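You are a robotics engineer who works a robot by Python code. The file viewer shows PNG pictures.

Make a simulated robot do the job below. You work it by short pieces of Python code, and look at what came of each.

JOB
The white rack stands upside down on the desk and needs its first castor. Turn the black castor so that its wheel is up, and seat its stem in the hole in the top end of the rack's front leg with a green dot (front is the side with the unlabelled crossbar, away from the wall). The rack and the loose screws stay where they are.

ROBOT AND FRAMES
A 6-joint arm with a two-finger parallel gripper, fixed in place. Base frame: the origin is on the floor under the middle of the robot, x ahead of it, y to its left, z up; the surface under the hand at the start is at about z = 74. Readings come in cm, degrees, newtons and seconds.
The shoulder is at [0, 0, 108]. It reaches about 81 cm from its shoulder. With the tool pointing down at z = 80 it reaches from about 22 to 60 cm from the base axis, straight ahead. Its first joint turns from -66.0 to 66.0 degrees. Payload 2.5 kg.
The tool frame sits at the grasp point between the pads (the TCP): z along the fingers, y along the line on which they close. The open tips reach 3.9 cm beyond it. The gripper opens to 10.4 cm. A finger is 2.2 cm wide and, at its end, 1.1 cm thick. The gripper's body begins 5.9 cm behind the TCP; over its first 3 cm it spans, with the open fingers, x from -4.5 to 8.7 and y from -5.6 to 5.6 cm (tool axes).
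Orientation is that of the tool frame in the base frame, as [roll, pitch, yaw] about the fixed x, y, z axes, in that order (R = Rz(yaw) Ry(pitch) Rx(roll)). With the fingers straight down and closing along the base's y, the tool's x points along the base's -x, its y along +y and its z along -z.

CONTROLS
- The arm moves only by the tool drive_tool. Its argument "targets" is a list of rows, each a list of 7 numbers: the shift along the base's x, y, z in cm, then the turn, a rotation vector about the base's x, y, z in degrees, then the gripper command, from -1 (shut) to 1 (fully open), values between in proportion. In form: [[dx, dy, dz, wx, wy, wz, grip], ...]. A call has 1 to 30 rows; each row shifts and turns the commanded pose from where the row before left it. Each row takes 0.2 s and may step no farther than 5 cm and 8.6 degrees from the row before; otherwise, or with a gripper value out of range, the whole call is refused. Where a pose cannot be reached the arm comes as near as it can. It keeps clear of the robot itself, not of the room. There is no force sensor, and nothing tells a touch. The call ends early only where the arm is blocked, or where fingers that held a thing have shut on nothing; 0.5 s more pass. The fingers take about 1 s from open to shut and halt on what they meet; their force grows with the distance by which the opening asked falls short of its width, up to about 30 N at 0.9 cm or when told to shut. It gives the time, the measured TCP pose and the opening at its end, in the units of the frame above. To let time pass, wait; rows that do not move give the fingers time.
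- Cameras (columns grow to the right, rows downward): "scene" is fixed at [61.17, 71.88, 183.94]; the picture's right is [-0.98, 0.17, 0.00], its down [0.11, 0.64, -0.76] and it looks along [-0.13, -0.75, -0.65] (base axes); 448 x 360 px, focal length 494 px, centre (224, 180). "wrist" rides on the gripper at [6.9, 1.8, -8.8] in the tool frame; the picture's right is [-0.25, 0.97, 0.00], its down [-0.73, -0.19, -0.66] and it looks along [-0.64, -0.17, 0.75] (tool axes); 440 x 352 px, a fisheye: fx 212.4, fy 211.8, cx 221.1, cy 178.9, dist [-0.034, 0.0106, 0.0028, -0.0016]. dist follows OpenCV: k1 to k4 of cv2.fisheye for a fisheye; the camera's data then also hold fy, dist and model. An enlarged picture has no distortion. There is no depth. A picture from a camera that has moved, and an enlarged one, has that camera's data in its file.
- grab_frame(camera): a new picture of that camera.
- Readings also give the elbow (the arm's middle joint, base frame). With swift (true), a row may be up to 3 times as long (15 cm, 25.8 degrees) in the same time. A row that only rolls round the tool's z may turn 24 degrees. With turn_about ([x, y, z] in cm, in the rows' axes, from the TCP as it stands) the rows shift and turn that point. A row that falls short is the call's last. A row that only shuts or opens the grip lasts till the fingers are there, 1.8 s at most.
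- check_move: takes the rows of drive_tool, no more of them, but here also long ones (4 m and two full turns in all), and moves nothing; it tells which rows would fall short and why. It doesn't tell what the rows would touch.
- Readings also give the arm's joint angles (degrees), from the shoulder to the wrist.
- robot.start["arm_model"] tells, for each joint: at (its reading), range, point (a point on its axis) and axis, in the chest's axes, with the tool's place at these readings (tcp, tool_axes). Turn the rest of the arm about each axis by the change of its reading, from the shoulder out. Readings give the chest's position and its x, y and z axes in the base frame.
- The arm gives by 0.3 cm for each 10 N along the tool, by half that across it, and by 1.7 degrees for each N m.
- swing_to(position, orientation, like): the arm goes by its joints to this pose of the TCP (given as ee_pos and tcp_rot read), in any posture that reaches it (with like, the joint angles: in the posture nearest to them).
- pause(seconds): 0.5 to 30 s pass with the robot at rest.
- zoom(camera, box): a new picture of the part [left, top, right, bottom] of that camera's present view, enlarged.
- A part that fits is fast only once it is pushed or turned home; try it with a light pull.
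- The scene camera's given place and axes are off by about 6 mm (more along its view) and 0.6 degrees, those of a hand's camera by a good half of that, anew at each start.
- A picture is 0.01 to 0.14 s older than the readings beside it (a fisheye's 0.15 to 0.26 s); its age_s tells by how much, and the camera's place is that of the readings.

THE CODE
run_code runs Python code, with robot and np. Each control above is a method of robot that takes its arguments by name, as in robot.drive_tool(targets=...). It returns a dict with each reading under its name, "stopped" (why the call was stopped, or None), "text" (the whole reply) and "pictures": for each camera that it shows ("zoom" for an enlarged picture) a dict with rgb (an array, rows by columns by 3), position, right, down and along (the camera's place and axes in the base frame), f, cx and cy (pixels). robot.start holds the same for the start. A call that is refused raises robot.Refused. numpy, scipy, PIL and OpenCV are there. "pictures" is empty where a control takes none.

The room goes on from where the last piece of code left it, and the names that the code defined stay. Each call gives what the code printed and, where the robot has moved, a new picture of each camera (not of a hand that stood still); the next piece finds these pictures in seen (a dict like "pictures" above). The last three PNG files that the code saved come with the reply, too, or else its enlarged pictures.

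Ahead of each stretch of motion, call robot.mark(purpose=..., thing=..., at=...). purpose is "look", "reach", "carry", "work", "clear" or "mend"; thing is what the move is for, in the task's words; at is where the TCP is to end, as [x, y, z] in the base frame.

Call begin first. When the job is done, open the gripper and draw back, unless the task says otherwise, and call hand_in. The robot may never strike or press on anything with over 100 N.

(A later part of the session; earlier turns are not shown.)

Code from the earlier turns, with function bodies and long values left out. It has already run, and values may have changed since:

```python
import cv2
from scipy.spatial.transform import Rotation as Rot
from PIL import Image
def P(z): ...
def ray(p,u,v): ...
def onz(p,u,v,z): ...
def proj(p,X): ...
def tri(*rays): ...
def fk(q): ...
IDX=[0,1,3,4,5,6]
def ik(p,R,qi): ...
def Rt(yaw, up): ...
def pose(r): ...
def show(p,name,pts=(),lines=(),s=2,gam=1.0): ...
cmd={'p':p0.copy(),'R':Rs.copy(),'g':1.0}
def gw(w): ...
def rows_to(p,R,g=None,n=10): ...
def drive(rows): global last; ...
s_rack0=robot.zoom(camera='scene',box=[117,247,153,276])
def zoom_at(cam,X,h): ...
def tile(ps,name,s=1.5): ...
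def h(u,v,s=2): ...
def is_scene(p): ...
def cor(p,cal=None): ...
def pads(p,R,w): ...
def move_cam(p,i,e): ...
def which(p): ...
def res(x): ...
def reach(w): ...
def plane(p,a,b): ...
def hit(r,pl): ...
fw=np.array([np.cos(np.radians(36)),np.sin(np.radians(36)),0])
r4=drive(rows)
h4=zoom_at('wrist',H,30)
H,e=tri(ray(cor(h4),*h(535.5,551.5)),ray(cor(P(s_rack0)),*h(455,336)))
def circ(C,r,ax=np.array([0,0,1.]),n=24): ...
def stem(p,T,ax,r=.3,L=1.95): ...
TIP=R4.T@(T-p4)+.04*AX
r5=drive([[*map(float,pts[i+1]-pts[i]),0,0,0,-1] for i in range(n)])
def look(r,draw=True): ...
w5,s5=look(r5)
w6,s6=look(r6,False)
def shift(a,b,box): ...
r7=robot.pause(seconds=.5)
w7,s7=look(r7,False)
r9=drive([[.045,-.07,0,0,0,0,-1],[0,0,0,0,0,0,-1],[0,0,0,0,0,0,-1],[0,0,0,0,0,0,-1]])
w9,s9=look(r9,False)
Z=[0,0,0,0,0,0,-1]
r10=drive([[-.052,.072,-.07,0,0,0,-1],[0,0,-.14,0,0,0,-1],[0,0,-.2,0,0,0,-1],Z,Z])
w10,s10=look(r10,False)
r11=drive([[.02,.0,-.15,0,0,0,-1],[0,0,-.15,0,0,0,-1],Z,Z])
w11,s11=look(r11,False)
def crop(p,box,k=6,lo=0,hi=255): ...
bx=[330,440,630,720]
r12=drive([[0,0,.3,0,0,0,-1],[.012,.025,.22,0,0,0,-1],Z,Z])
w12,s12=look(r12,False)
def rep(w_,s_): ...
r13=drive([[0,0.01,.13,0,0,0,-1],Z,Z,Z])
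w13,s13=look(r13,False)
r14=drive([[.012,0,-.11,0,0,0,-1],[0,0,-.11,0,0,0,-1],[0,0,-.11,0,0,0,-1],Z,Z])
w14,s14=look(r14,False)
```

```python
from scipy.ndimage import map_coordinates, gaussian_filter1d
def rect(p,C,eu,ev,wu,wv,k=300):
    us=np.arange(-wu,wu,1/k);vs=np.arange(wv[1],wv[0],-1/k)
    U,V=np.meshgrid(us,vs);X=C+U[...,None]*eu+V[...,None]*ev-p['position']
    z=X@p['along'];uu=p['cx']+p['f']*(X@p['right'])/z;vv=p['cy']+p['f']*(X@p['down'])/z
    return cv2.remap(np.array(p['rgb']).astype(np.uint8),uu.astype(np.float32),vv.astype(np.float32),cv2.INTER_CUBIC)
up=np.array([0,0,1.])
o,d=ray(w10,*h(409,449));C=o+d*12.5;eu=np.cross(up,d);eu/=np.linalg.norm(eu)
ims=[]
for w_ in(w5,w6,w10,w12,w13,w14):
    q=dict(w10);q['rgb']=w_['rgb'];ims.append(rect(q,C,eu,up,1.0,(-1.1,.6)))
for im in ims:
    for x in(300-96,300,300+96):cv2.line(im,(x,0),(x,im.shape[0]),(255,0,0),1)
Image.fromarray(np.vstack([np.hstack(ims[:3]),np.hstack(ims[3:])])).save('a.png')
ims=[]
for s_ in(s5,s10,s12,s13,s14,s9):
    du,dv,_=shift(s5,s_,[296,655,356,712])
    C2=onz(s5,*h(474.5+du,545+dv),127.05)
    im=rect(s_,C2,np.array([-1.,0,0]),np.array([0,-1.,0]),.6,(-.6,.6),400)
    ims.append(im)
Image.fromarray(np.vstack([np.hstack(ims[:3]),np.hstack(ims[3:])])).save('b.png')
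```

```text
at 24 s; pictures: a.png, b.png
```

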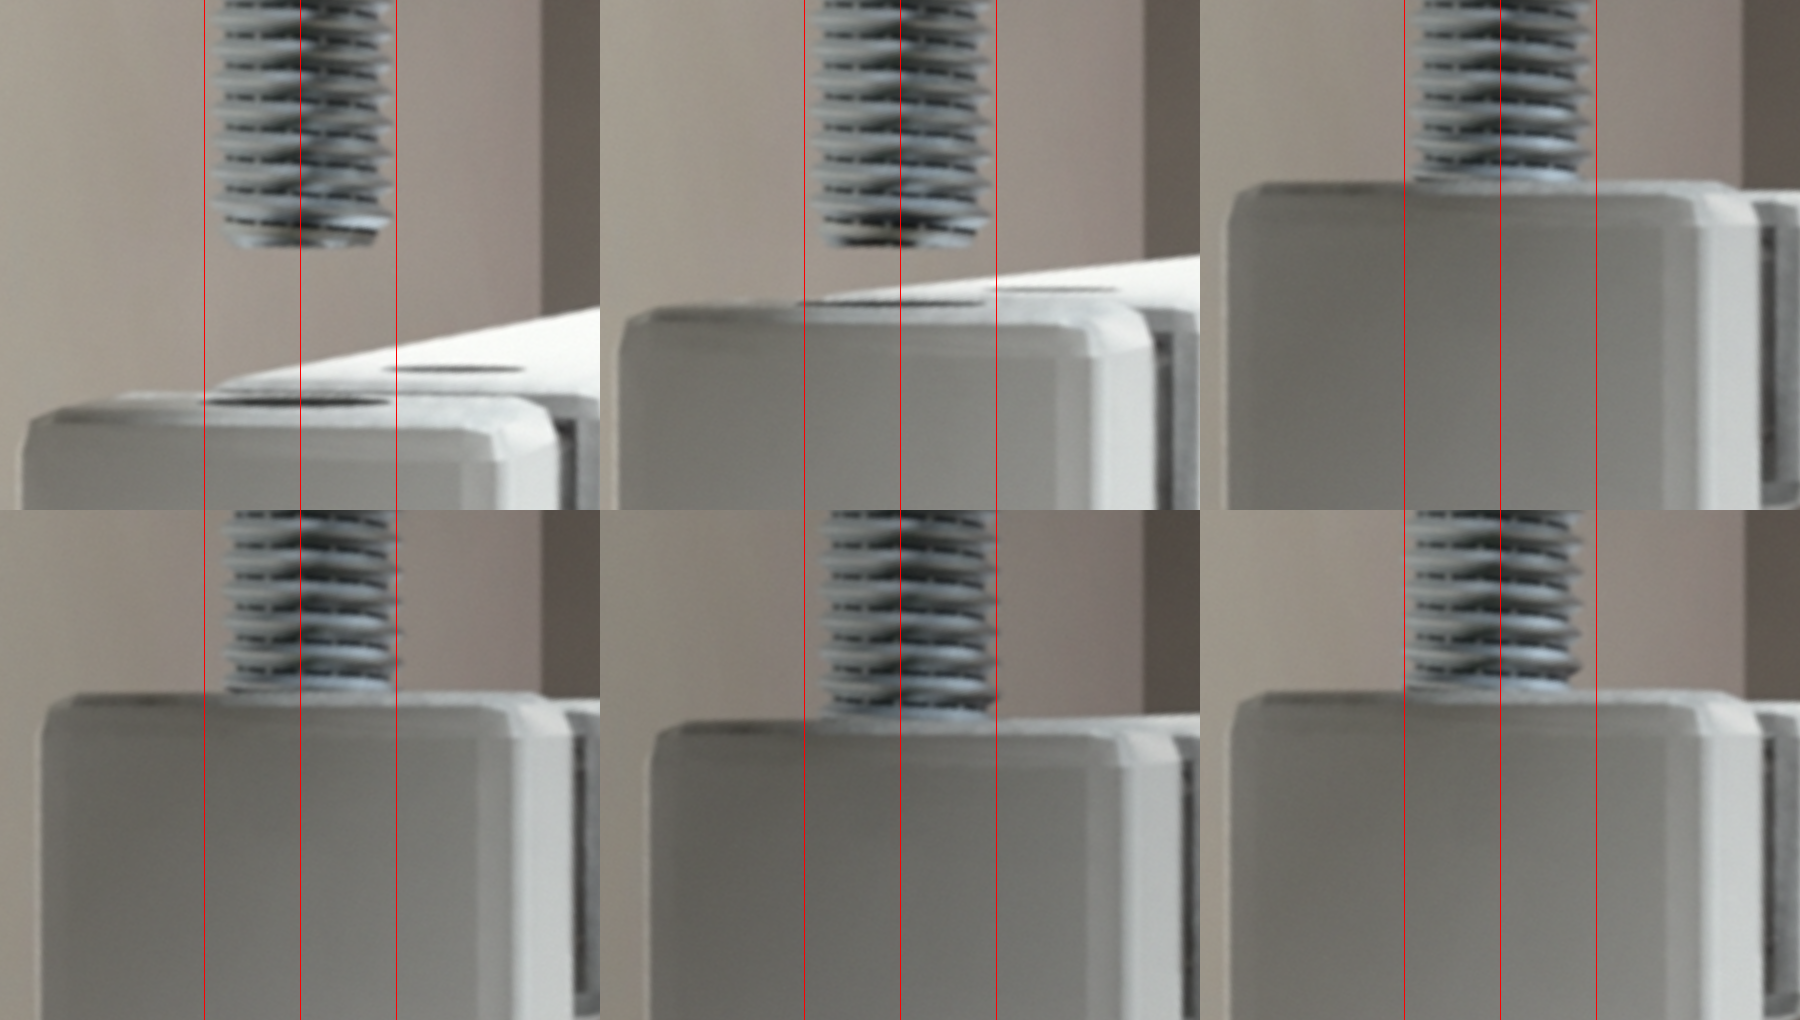

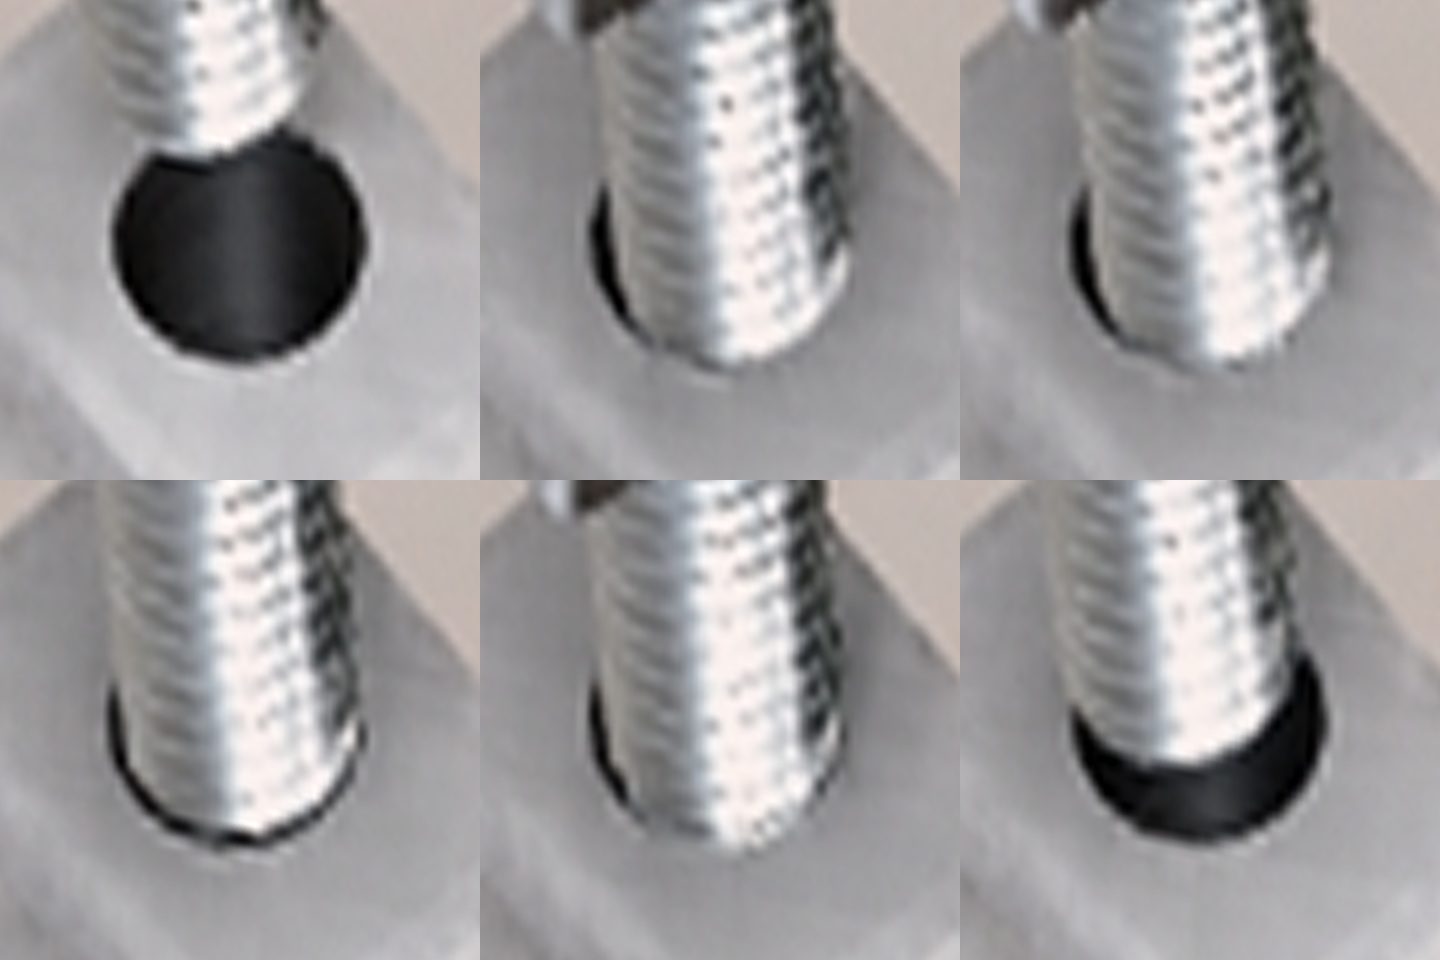

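```python
for nm,r,cz in(('r5',r5,132.088),('r7',r7,131.628),('r9',r9,131.628),('r10',r10,131.218),('r11',r11,130.918),('r12',r12,131.438),('r13',r13,131.568),('r14',r14,131.238)):
    pj,Rj=fk(np.array(r['joint angles']));pm,Rm=pose(r)
    print(nm,cz,'fk',pj,'meas',pm,'diff',pm-pj,'rot',Rj.T@np.degrees(Rot.from_matrix(Rm@Rj.T).as_rotvec()),'fk-cmd rot',Rj.T@np.degrees(Rot.from_matrix(Rj@cmd['R'].T).as_rotvec()),r['chest position'])
for w_ in(w10,w11,w12,w13,w14): print(shift(w12,w_,[810,300,872,352]))
```

```text
r5 132.088 fk [ 65.     20.181 132.071] meas [ 64.94  20.24 132.04] diff [-0.06   0.059 -0.031] rot [-0.028 -0.02  -0.063] fk-cmd rot [ 0.224 -0.08   0.089] [-0.03, 0.03, 108.06]
r7 131.628 fk [ 64.927  20.158 131.565] meas [ 64.94  20.2  131.63] diff [0.013 0.042 0.065] rot [-0.059 -0.036 -0.119] fk-cmd rot [ 0.255 -0.064  0.145] [-0.03, 0.03, 108.06]
r9 131.628 fk [ 65.03   19.986 131.573] meas [ 65.02  20.   131.63] diff [-0.01   0.014  0.057] rot [-0.1   -0.054 -0.067] fk-cmd rot [ 0.296 -0.046  0.093] [-0.03, 0.03, 108.06]
r10 131.218 fk [ 64.948  20.186 131.362] meas [ 64.91  20.16 131.41] diff [-0.038 -0.026  0.048] rot [ 0.085  0.004 -0.091] fk-cmd rot [ 0.211 -0.304  0.117] [-0.03, 0.03, 108.06]
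r11 130.918 fk [ 64.938  20.177 131.321] meas [ 64.88  20.16 131.4 ] diff [-0.058 -0.017  0.079] rot [-0.063 -0.073 -0.012] fk-cmd rot [ 0.272 -0.627 -0.06 ] [-0.04, 0.03, 108.06]
r12 131.438 fk [ 65.065  20.071 131.354] meas [ 65.16  20.1  131.42] diff [0.095 0.029 0.066] rot [-0.033 -0.015  0.029] fk-cmd rot [ 0.326 -0.085  0.022] [-0.03, 0.03, 108.06]
r13 131.568 fk [ 65.042  20.07  131.501] meas [ 65.17  20.1  131.35] diff [ 0.128  0.03  -0.151] rot [ 0.071  0.007 -0.004] fk-cmd rot [ 0.322 -0.107  0.056] [-0.03, 0.03, 108.06]
r14 131.238 fk [ 64.952  20.157 131.421] meas [ 64.92  20.08 131.32] diff [-0.032 -0.077 -0.101] rot [0.071 0.093 0.075] fk-cmd rot [ 0.325 -0.493 -0.049] [-0.03, 0.03, 108.06]
(-2.5, -5.5, 0.991)
(-2.5, -17.5, 0.966)
(0.0, 0.0, 1.0)
(2.0, -7.5, 0.998)
(-1.5, -10.0, 0.983)
at 24 s; pictures: none, as the robot has not moved
```

```python
lat=cmd['R'][:,1].copy();print(lat)
def push(dz,tilt=0,f=0,l=0): return [*map(float,fw*f+lat*l+up*dz),*map(float,lat*tilt),-1]
r15=drive([push(-.15,.15)]*4+[Z,Z])
w15,s15=look(r15,False)
rep(w15,s15)
```

```text
[-0.588  0.809  0.   ]
time: 25.3
ee_pos: [65.01, 20.03, 131.33]
tcp_rot: [-178.4, 75.1, -142.4]
width: 2.74
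joint angles: [-9.6, 38.4, 0.0, 47.9, 44.3, 37.2, -66.5]
elbow: [22.3, 3.71, 132.53]
joints allow a turn about the tool's z of: [240.0, -100.0]
chest position: [-0.05, 0.03, 108.06]
chest axes: [[1.0, 0.0, 0.0002], [0.0, 1.0, 0.0], [-0.0002, 0.0, 1.0]]
cmd [ 64.98   20.144 130.638] [-180.    74.4 -144. ]
castor (-7.5, 16.0, 0.996) leg (-3.0, 2.5, 0.925) bar (1.5, -2.0, 0.883) wrist leg (10.5, 0.0, 0.998) in hand (0.0, 0.0, 0.995)
at 25 s; pictures: scene, wrist, a.png, b.png
```

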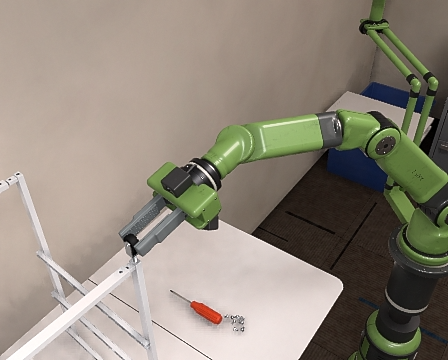

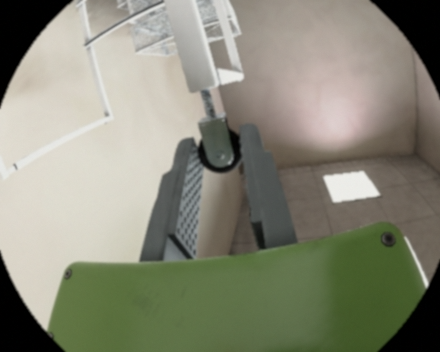

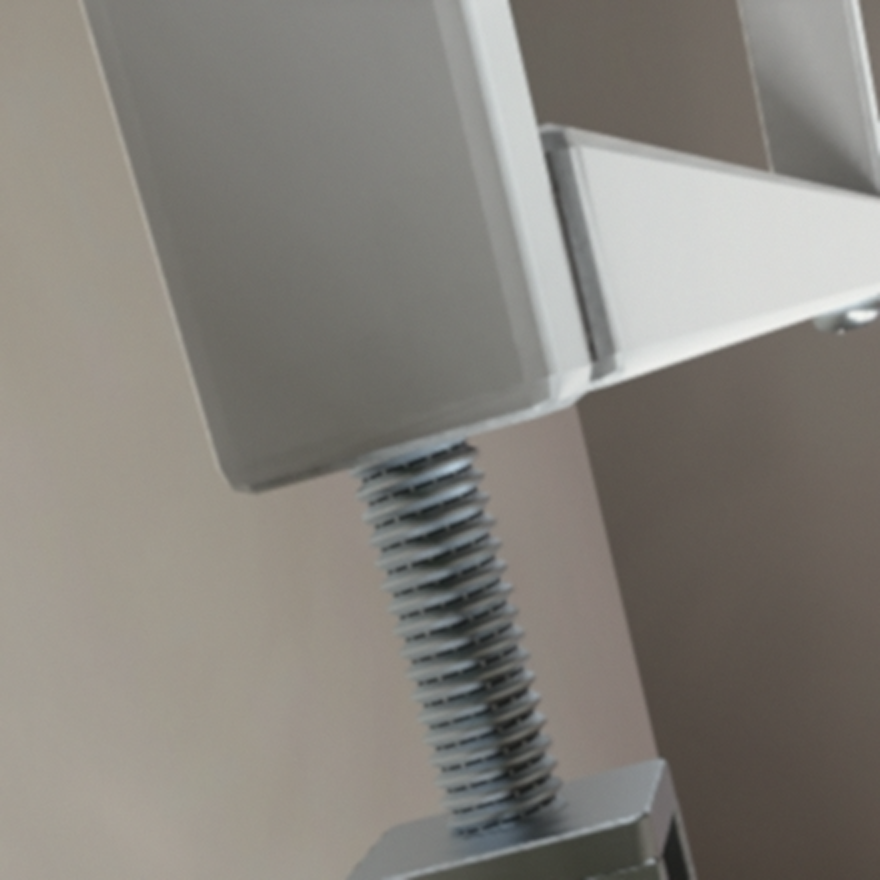

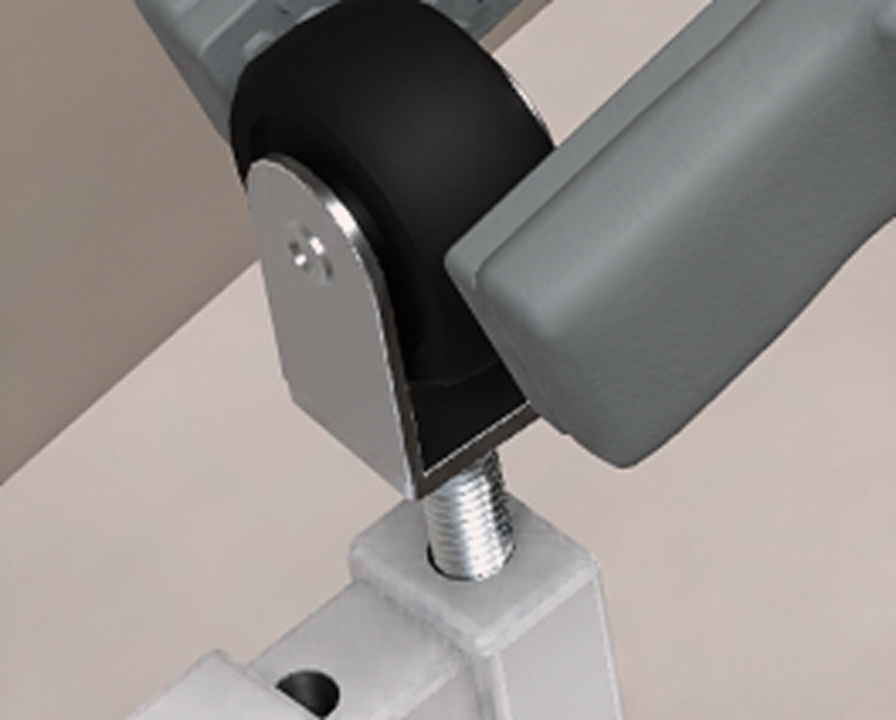

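```python
def views(pairs,name='c.png'):
    A_=[];B_=[]
    for w_,s_ in pairs:
        q=dict(w10);q['rgb']=w_['rgb'];im=rect(q,C,eu,up,1.0,(-.5,.8))
        for x in(300-96,300,300+96):cv2.line(im,(x,0),(x,im.shape[0]),(255,0,0),1)
        A_.append(im[:,:600])
        du,dv,_=shift(s5,s_,[340,520,390,590])
        C2=onz(s5,*h(474.5+du,545+dv),127.05)
        B_.append(rect(s_,C2,np.array([-1.,0,0]),np.array([0,-1.,0]),.75,(-.6,.6),400)[:,:600])
    Image.fromarray(np.vstack([np.hstack(A_),np.hstack(B_)])).save(name)
r16=drive([push(.42,-.3),push(.42,-.3),push(.11,0,.05,.02),Z,Z])
w16,s16=look(r16,False)
rep(w16,s16);views([(w15,s15),(w16,s16)])
```

```text
time: 26.4
ee_pos: [64.91, 20.2, 131.42]
tcp_rot: [180.0, 74.8, -143.9]
width: 2.74
joint angles: [-9.7, 38.7, 0.0, 46.5, 42.3, 38.2, -64.4]
elbow: [22.52, 4.05, 131.81]
joints allow a turn about the tool's z of: [230.0, -100.0]
chest position: [-0.03, 0.03, 108.06]
chest axes: [[1.0, 0.0, 0.0], [0.0, 1.0, 0.0], [0.0, 0.0, 1.0]]
cmd [ 65.009  20.19  131.588] [ 180.   75. -144.]
castor (-13.5, 5.5, 0.996) leg (-1.0, 1.0, 0.949) bar (1.0, -2.5, 0.835) wrist leg (-15.5, -43.0, 0.988) in hand (-2.5, 1.0, 0.98)
at 27 s; pictures: scene, wrist, a.png, b.png, c.png
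```

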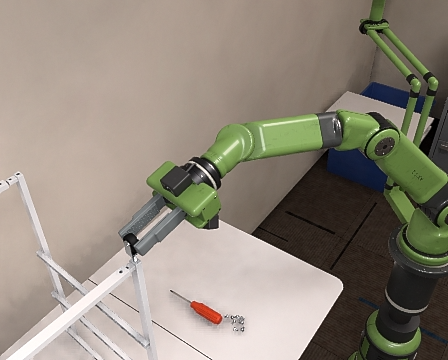

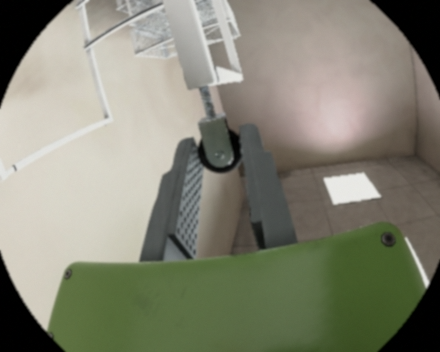

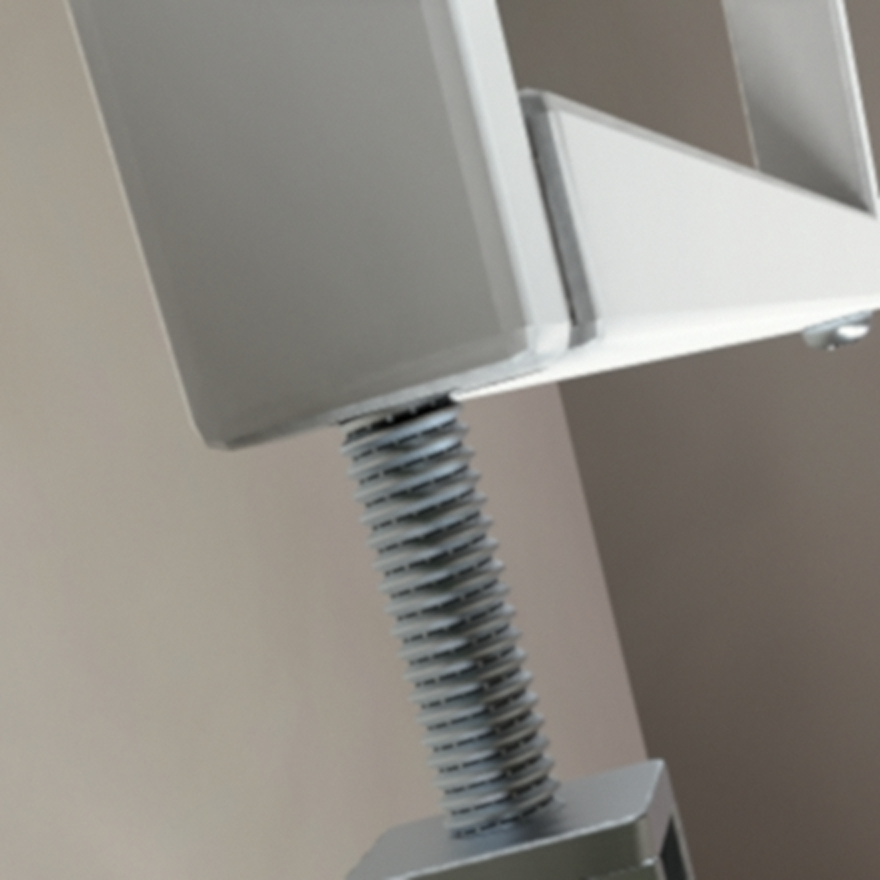

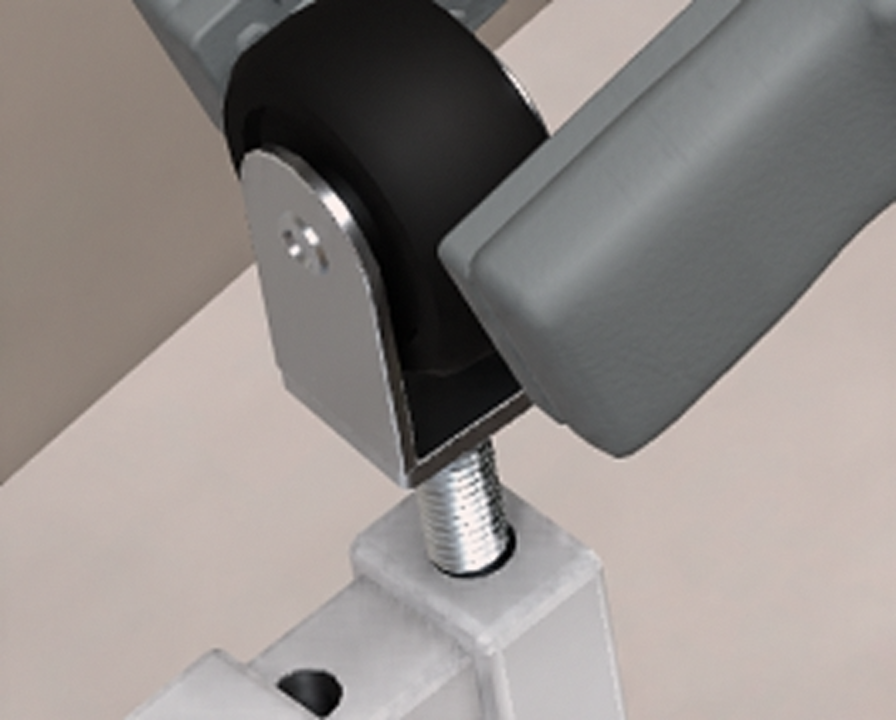

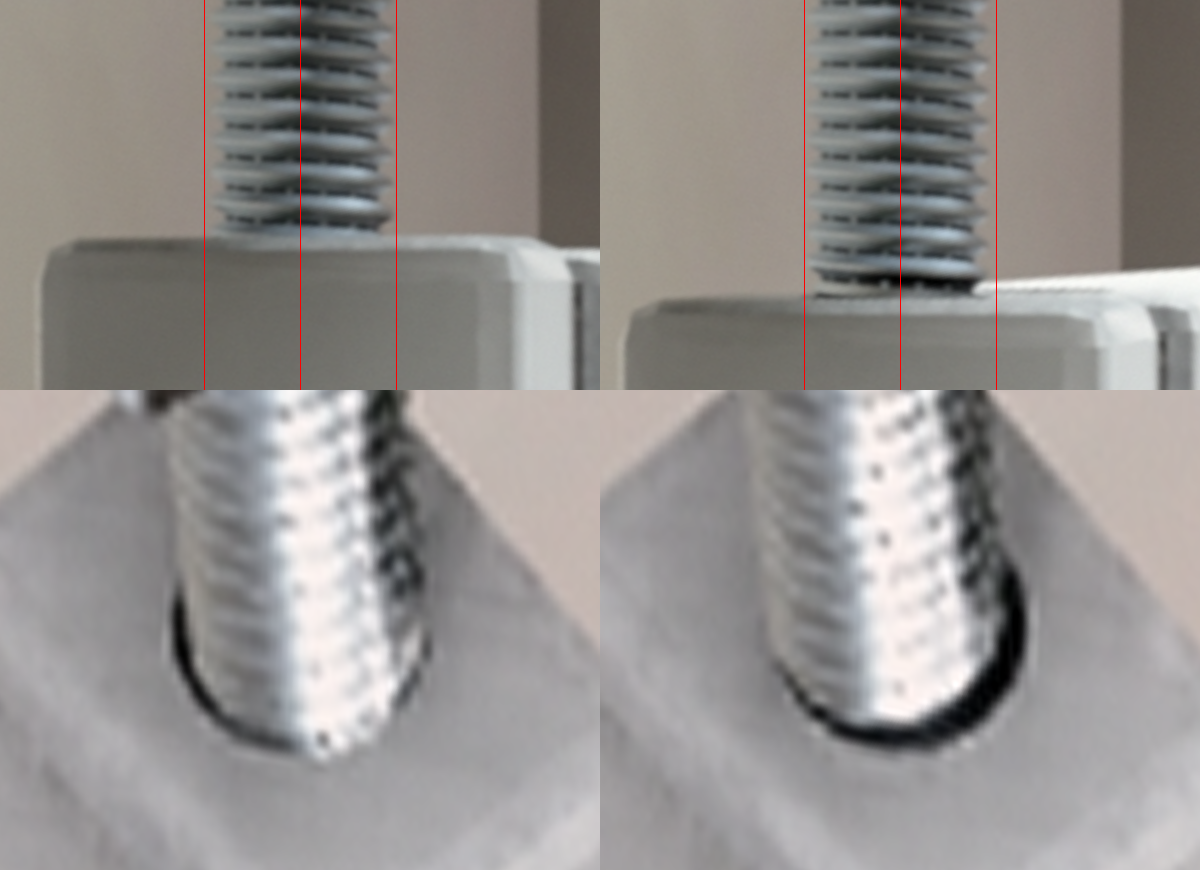

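```python
r17=drive([push(-.115,0,-.015,-.01),Z,Z,Z])
w17,s17=look(r17,False)
rep(w17,s17);views([(w16,s16),(w17,s17)])
import os
for f in('a.png','b.png'):os.remove(f)
```

```text
time: 27.5
ee_pos: [64.96, 20.05, 131.54]
tcp_rot: [-179.8, 74.8, -143.6]
width: 2.74
joint angles: [-9.7, 38.6, 0.0, 46.8, 42.7, 38.0, -64.8]
elbow: [22.58, 3.55, 132.08]
joints allow a turn about the tool's z of: [230.0, -100.0]
chest position: [-0.03, 0.03, 108.06]
chest axes: [[1.0, 0.0, 0.0], [0.0, 1.0, 0.0], [0.0, 0.0, 1.0]]
cmd [ 65.003  20.173 131.473] [ 180.   75. -144.]
castor (-11.5, 14.0, 0.995) leg (-1.0, 1.0, 0.947) bar (1.0, -2.5, 0.852) wrist leg (-5.5, -23.0, 0.991) in hand (-3.0, 1.0, 0.981)
at 28 s; pictures: scene, wrist, c.png
```

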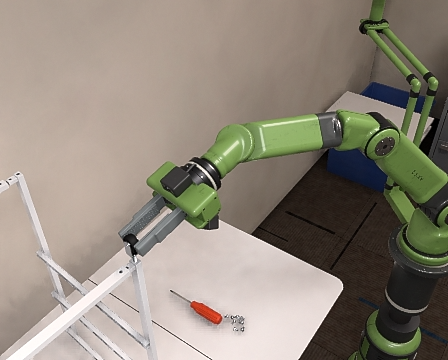

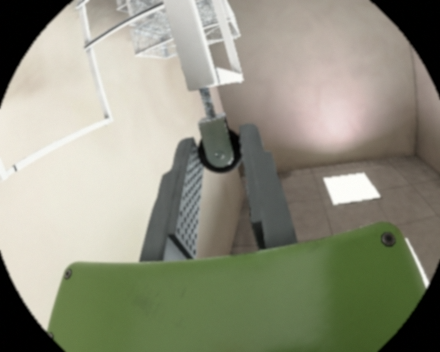

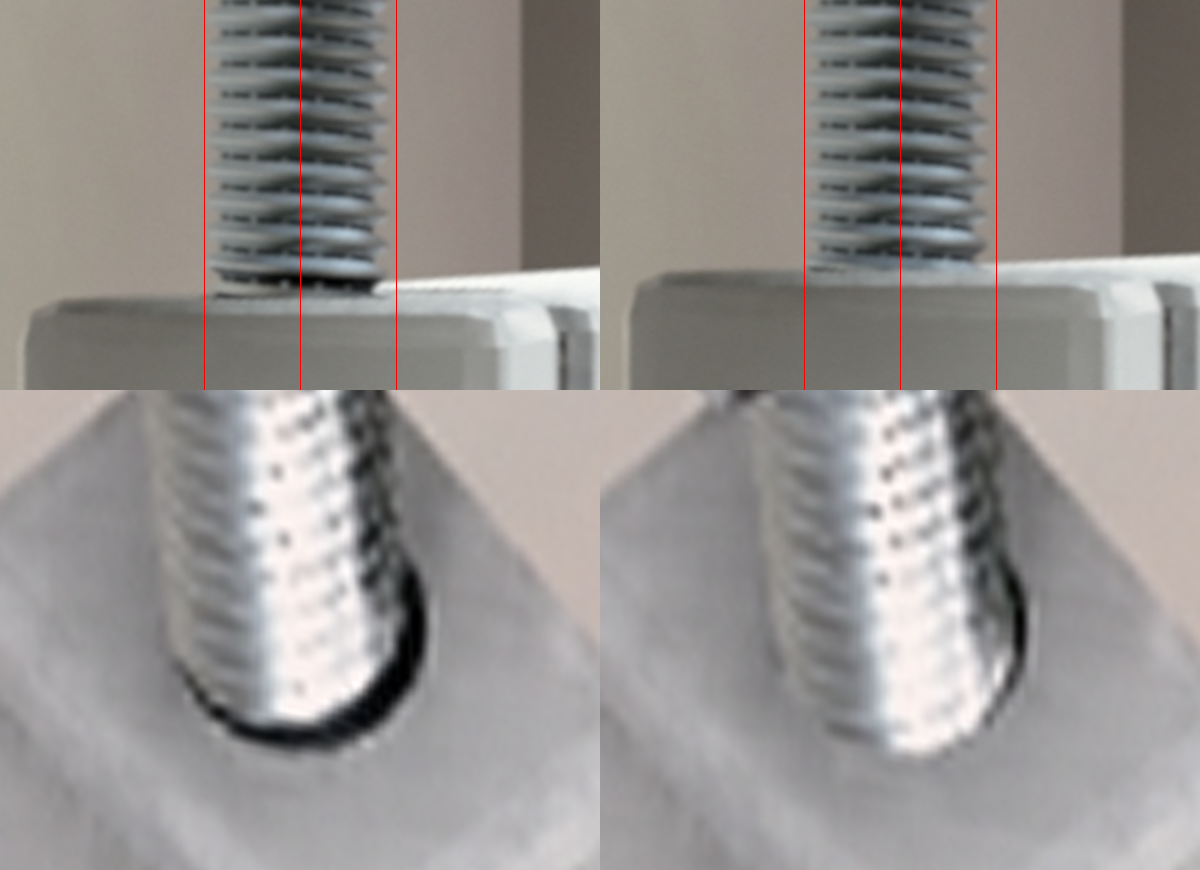

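```python
r18=drive([push(-.11,0,-.003,.028),Z,push(-.11),Z,Z,Z])
w18,s18=look(r18,False)
rep(w18,s18);views([(w17,s17),(w18,s18)])
for f in('a.png','b.png'):os.remove(f)
```

```text
time: 28.8
ee_pos: [64.95, 20.22, 131.33]
tcp_rot: [-179.9, 75.2, -143.8]
width: 2.74
joint angles: [-9.7, 38.4, 0.0, 47.7, 44.1, 37.3, -65.9]
elbow: [22.4, 3.77, 132.45]
joints allow a turn about the tool's z of: [240.0, -100.0]
chest position: [-0.03, 0.03, 108.06]
chest axes: [[1.0, 0.0, 0.0], [0.0, 1.0, 0.0], [0.0, 0.0, 1.0]]
cmd [ 64.984  20.194 131.253] [ 180.   75. -144.]
castor (-7.0, 22.0, 0.996) leg (-1.0, 1.0, 0.946) bar (1.0, -2.5, 0.855) wrist leg (-1.5, 0.0, 0.996) in hand (-2.5, 1.0, 0.983)
at 29 s; pictures: scene, wrist, c.png
```

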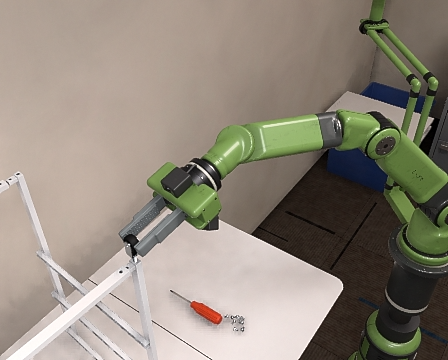

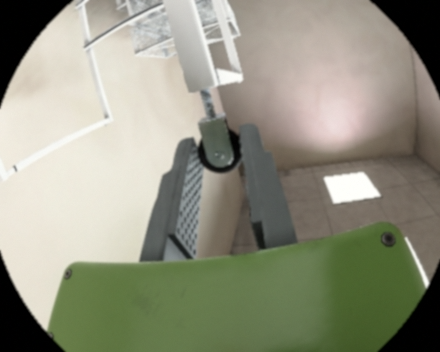

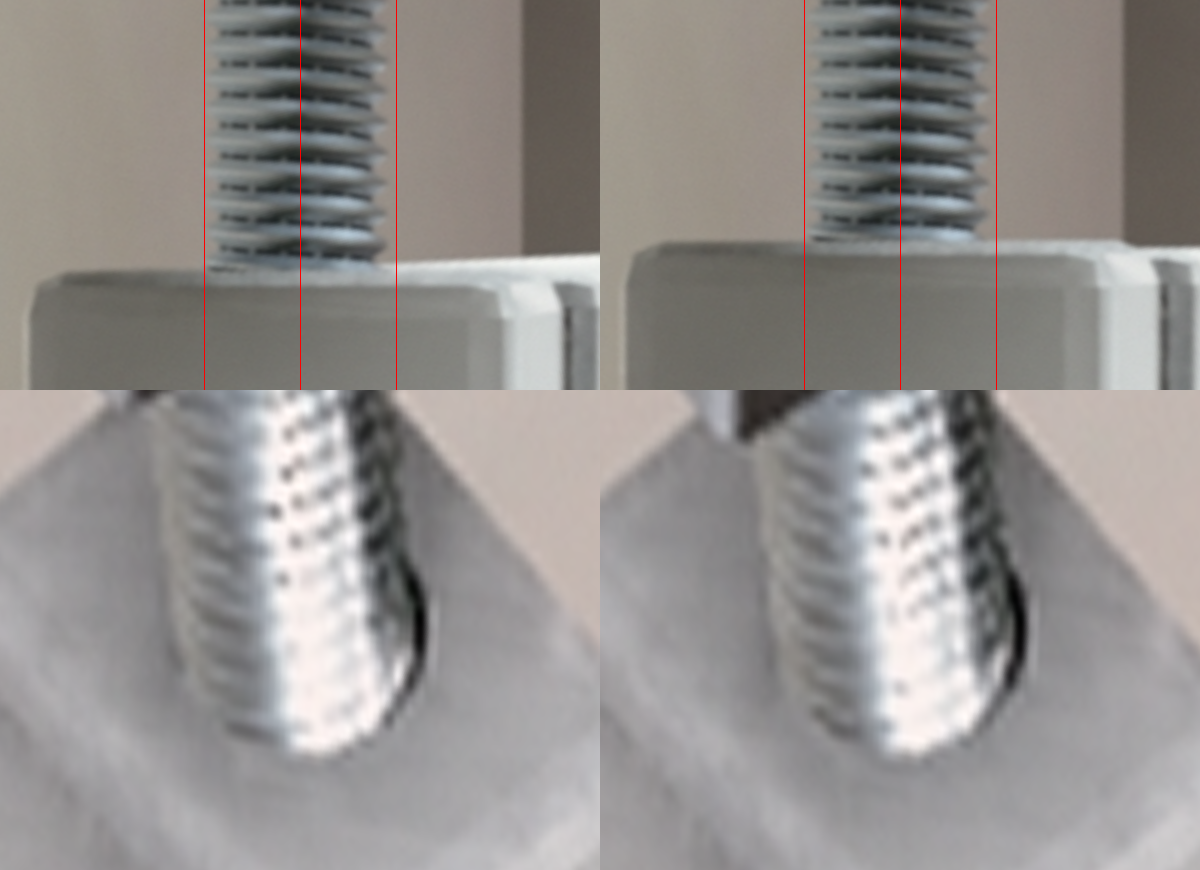

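```python
r19=drive([push(-.22,.18,.008,.012)]*6+[Z,Z])
w19,s19=look(r19,False)
rep(w19,s19);views([(w18,s18),(w19,s19)])
```

```text
time: 30.5
ee_pos: [64.77, 20.23, 131.32]
tcp_rot: [-179.2, 75.8, -143.3]
width: 2.74
joint angles: [-9.8, 37.5, 0.0, 50.0, 47.3, 35.5, -68.4]
elbow: [21.99, 3.94, 132.21]
joints allow a turn about the tool's z of: [240.0, -100.0]
chest position: [-0.06, 0.02, 108.06]
chest axes: [[1.0, 0.0, 0.0003], [0.0, 1.0, 0.0001], [-0.0003, -0.0001, 1.0]]
cmd [ 64.98   20.28  129.933] [-180.     73.92 -144.  ]
castor (22.0, 22.5, 0.979) leg (6.0, -4.0, 0.995) bar (3.0, -5.5, 0.841) wrist leg (-25.5, 14.0, 0.994) in hand (-15.5, 3.5, 0.943)
at 31 s; pictures: scene, wrist, a.png, b.png, c.png
```

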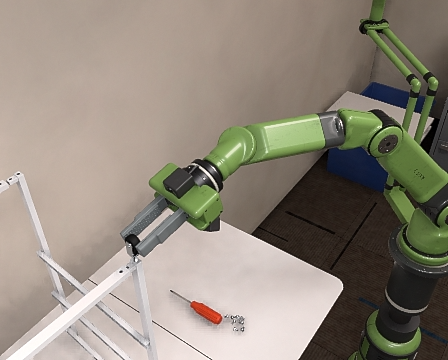

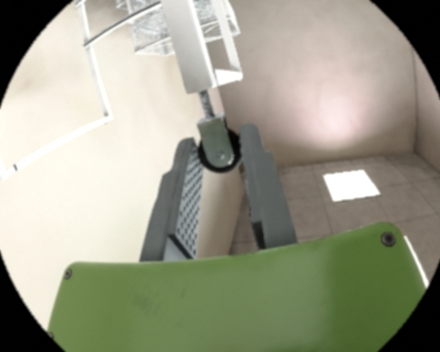

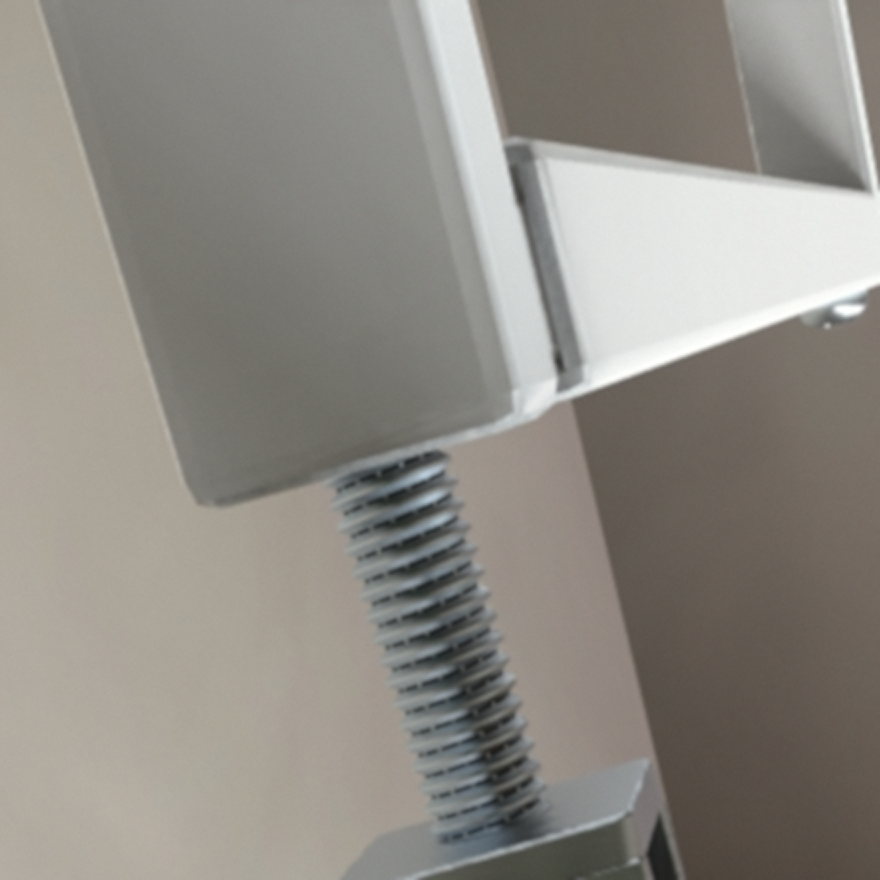

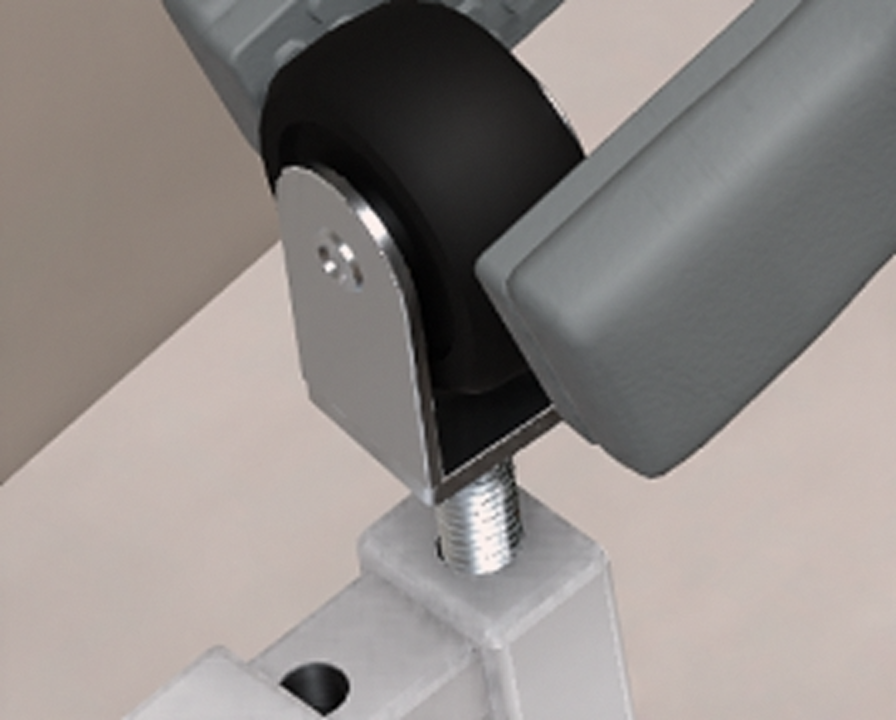

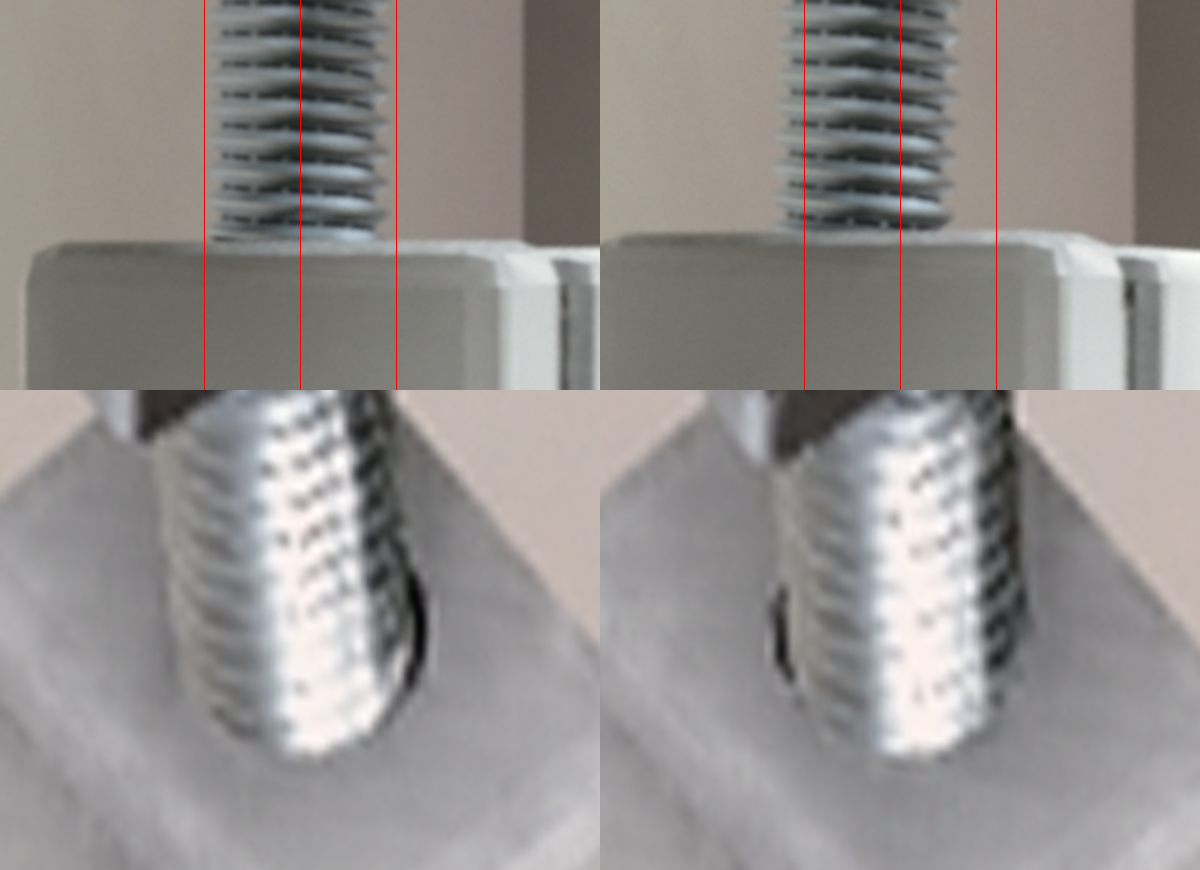

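```python
for nm,r,cp,pt in(('r4',r4,[61.053,16.889,136.131],75),('r5',r5,[64.928,20.207,132.088],75),('r7',r7,[64.888,20.162,131.628],75),('r9',r9,[64.988,20.037,131.628],75),('r10',r10,[64.936,20.109,131.218],75),('r11',r11,[64.956,20.109,130.918],75),('r12',r12,[64.968,20.134,131.438],75),('r13',r13,[64.968,20.144,131.568],75),('r14',r14,[64.98,20.144,131.238],75),('r15',r15,[64.98,20.144,130.638],74.4),('r16',r16,[65.009,20.19,131.588],75),('r17',r17,[65.003,20.173,131.473],75),('r18',r18,[64.984,20.194,131.253],75),('r19',r19,[64.98,20.28,129.933],73.92)):
    qm=np.array(r['joint angles']);qc,e=ik(np.array(cp),Rt(36,pt),qm)
    print(nm,round(131.39-cp[2],2),(qm-qc)[IDX].round(2))
qm=np.array(r19['joint angles']);pj,Rj=fk(qm)
tau=[]
for i in IDX:
    q=qm.copy();q[i]+=.01;pp,RR=fk(q);tau.append(((pp+RR@TIP)-(pj+Rj@TIP))[2]/np.radians(.01))
print('lever',np.array(tau))
print('tenon',tri(ray(cor(h4),*h(568,577)),ray(cor(P(s_rack0)),*h(252,517))),'bar',tri(ray(cor(h4),*h(596.5,625)),ray(cor(P(s_rack0)),*h(99,622))),H)
```

```text
r4 -4.74 [-0.06 -0.13  0.32  0.28 -0.51  0.04]
r5 -0.7 [-0.04  0.04  0.02 -0.   -0.34  0.25]
r7 -0.24 [-0.08 -0.07  0.31  0.19 -0.53  0.17]
r9 -0.24 [-0.04 -0.09  0.32  0.14 -0.52  0.15]
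r10 0.17 [-0.15 -0.08  0.07  0.24 -0.54  0.22]
r11 0.47 [-0.16 -0.2  -0.01  0.48 -0.66 -0.01]
r12 -0.05 [-0.03  0.02  0.21  0.2  -0.56  0.04]
r13 -0.18 [-0.02 -0.05  0.32  0.3  -0.59 -0.02]
r14 0.15 [-0.12 -0.33  0.58  0.91 -0.92 -0.44]
r15 0.75 [ 0.11  0.1  -1.1  -0.28  0.31  0.06]
r16 -0.2 [ 0.03  0.1  -0.36 -0.62  0.43  0.4 ]
r17 -0.08 [ 0.01  0.08 -0.47 -0.69  0.44  0.44]
r18 0.14 [ 0.04  0.03 -0.31 -0.15  0.19  0.09]
r19 1.46 [ 0.09 -0.77 -0.19  1.95 -0.72 -1.07]
lever [  0.    -69.201 -46.941   9.649  -7.238  -0.1  ]
tenon (array([ 67.903,  22.39 , 126.913]), [0.003, 0.003]) bar (array([ 68.8  ,  23.162, 127.069]), [0.004, 0.004]) [ 66.64   21.336 127.081]
at 31 s; pictures: none, as the robot has not moved
```

```python
r20=drive([push(.33,-.27,-.016,-.018)]*4+[push(.25),Z,Z,Z])
w20,s20=look(r20,False)
rep(w20,s20);views([(w19,s19),(w20,s20)])
```

```text
time: 32.2
ee_pos: [64.92, 20.11, 131.41]
tcp_rot: [180.0, 75.0, -144.2]
width: 2.74
joint angles: [-9.8, 38.4, 0.0, 47.5, 43.3, 37.2, -65.0]
elbow: [22.46, 3.82, 132.27]
joints allow a turn about the tool's z of: [230.0, -100.0]
chest position: [-0.03, 0.03, 108.06]
chest axes: [[1.0, 0.0, 0.0], [0.0, 1.0, 0.0], [0.0, 0.0, 1.0]]
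cmd [ 64.971  20.184 131.503] [-180.   75. -144.]
castor (-9.0, 18.0, 0.996) leg (208.0, -547.5, 0.774) bar (4.5, -5.0, 0.749) wrist leg (-9.0, -13.0, 0.997) in hand (-5.0, 1.5, 0.99)
at 32 s; pictures: scene, wrist, a.png, b.png, c.png
```

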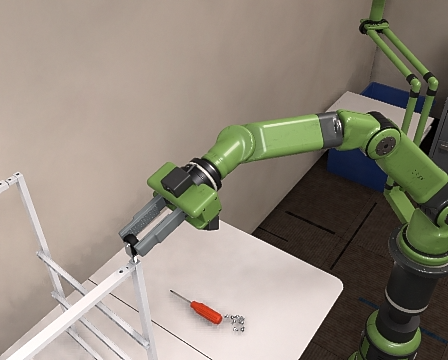

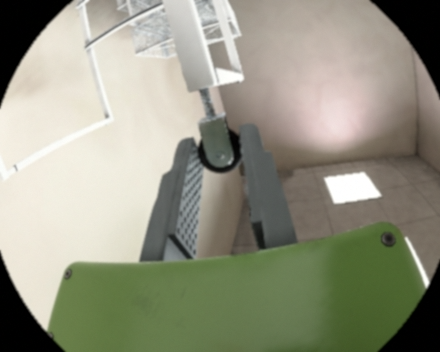

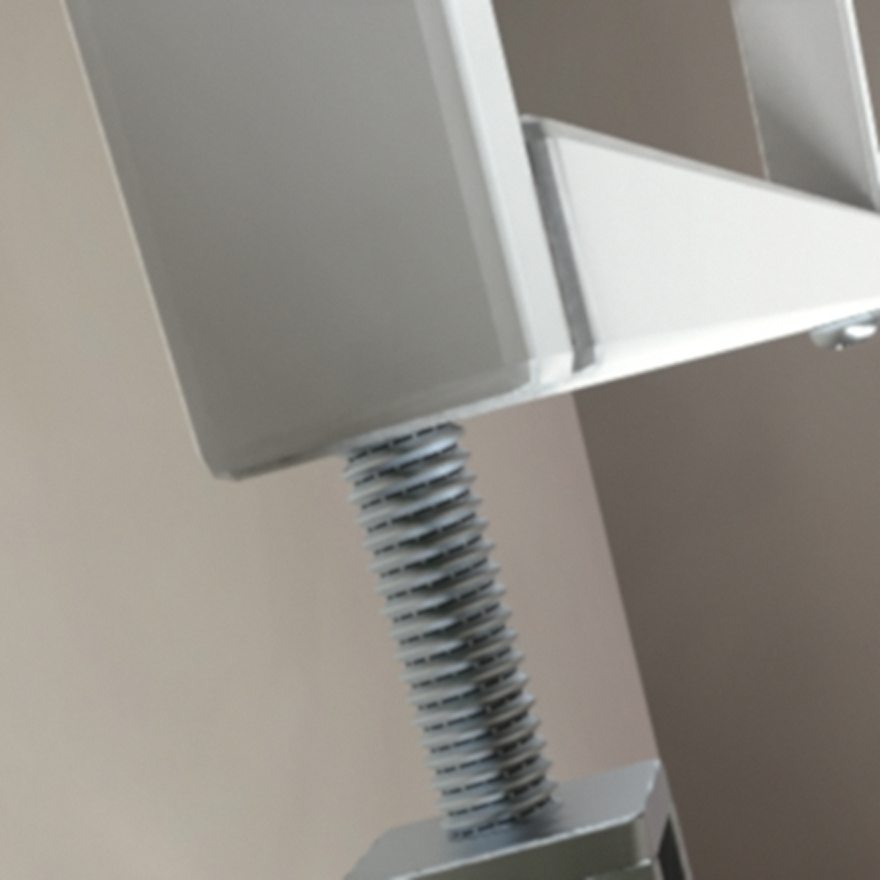

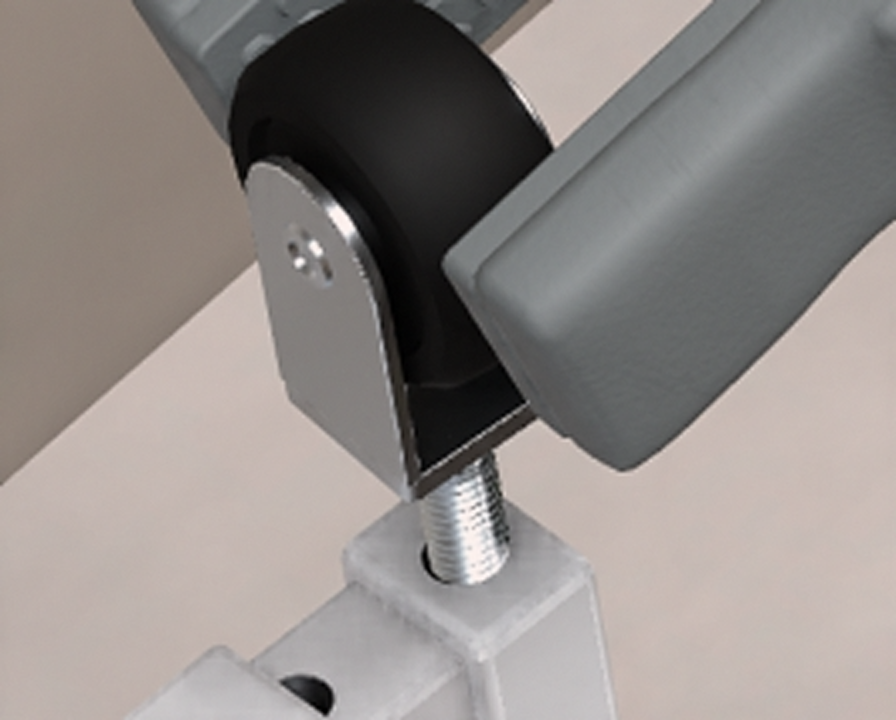

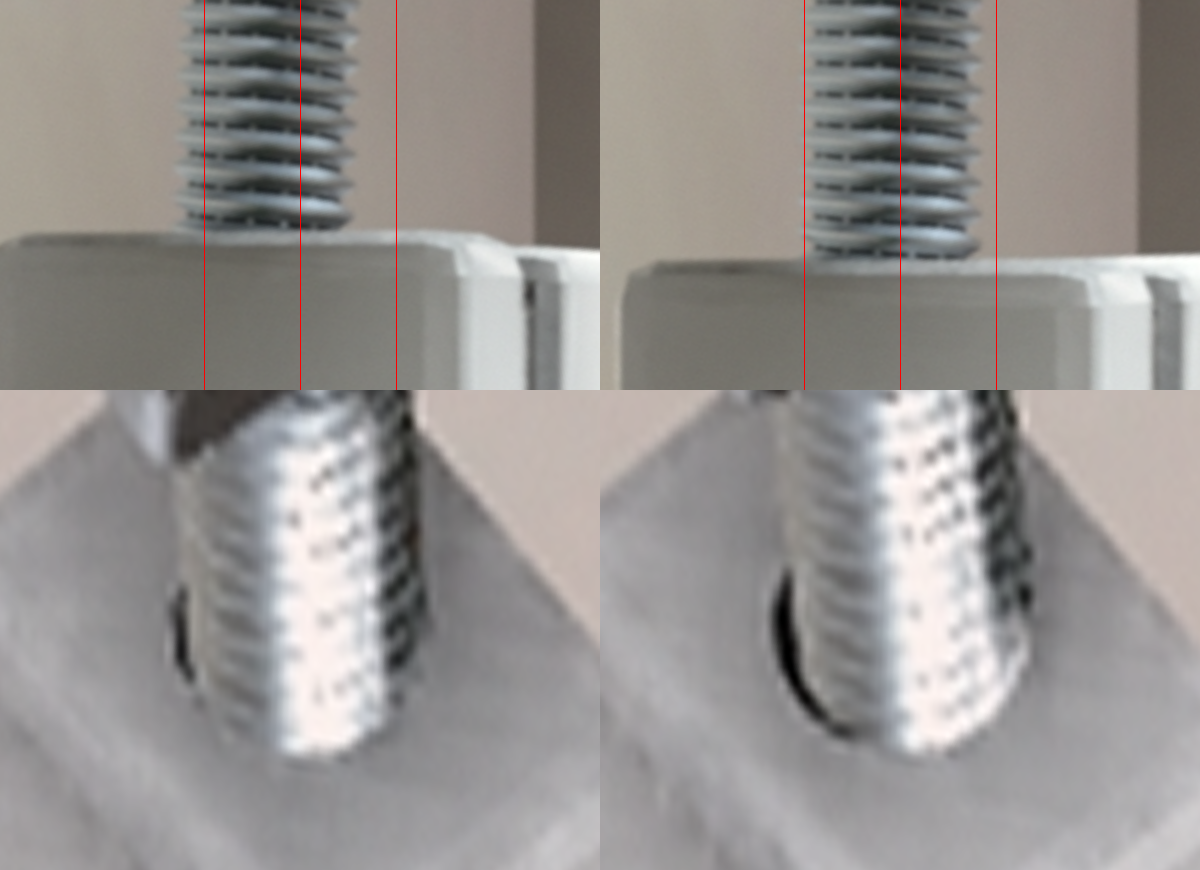

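```python
r21=drive([push(.3),push(.6),push(.7),push(.5),push(.2),Z,Z])
w21,s21=look(r21,False)
rep(w21,s21)
print(shift(s5,s21,[340,520,390,590]))
hz=cor(P(robot.zoom(camera='scene',box=[126,253,144,268])));show(hz,'c.png',gam=.5)
```

```text
time: 33.8
ee_pos: [64.88, 20.07, 133.8]
tcp_rot: [179.9, 75.0, -144.3]
width: 2.74
joint angles: [-9.7, 39.8, 0.0, 39.8, 35.1, 42.1, -58.0]
elbow: [23.05, 3.89, 131.6]
joints allow a turn about the tool's z of: [230.0, -110.0]
chest position: [-0.03, 0.03, 108.06]
chest axes: [[1.0, 0.0, 0.0], [0.0, 1.0, 0.0], [0.0, 0.0, 1.0]]
cmd [ 64.971  20.184 133.803] [-180.   75. -144.]
castor (-29.5, -140.0, 0.601) leg (165.0, -145.0, 0.962) bar (244.5, -198.5, 0.765) wrist leg (128.0, -138.0, 0.696) in hand (0.0, 0.5, 0.984)
(77.0, -39.0, 0.69)
at 34 s; pictures: scene, wrist, a.png, b.png, c.png
```

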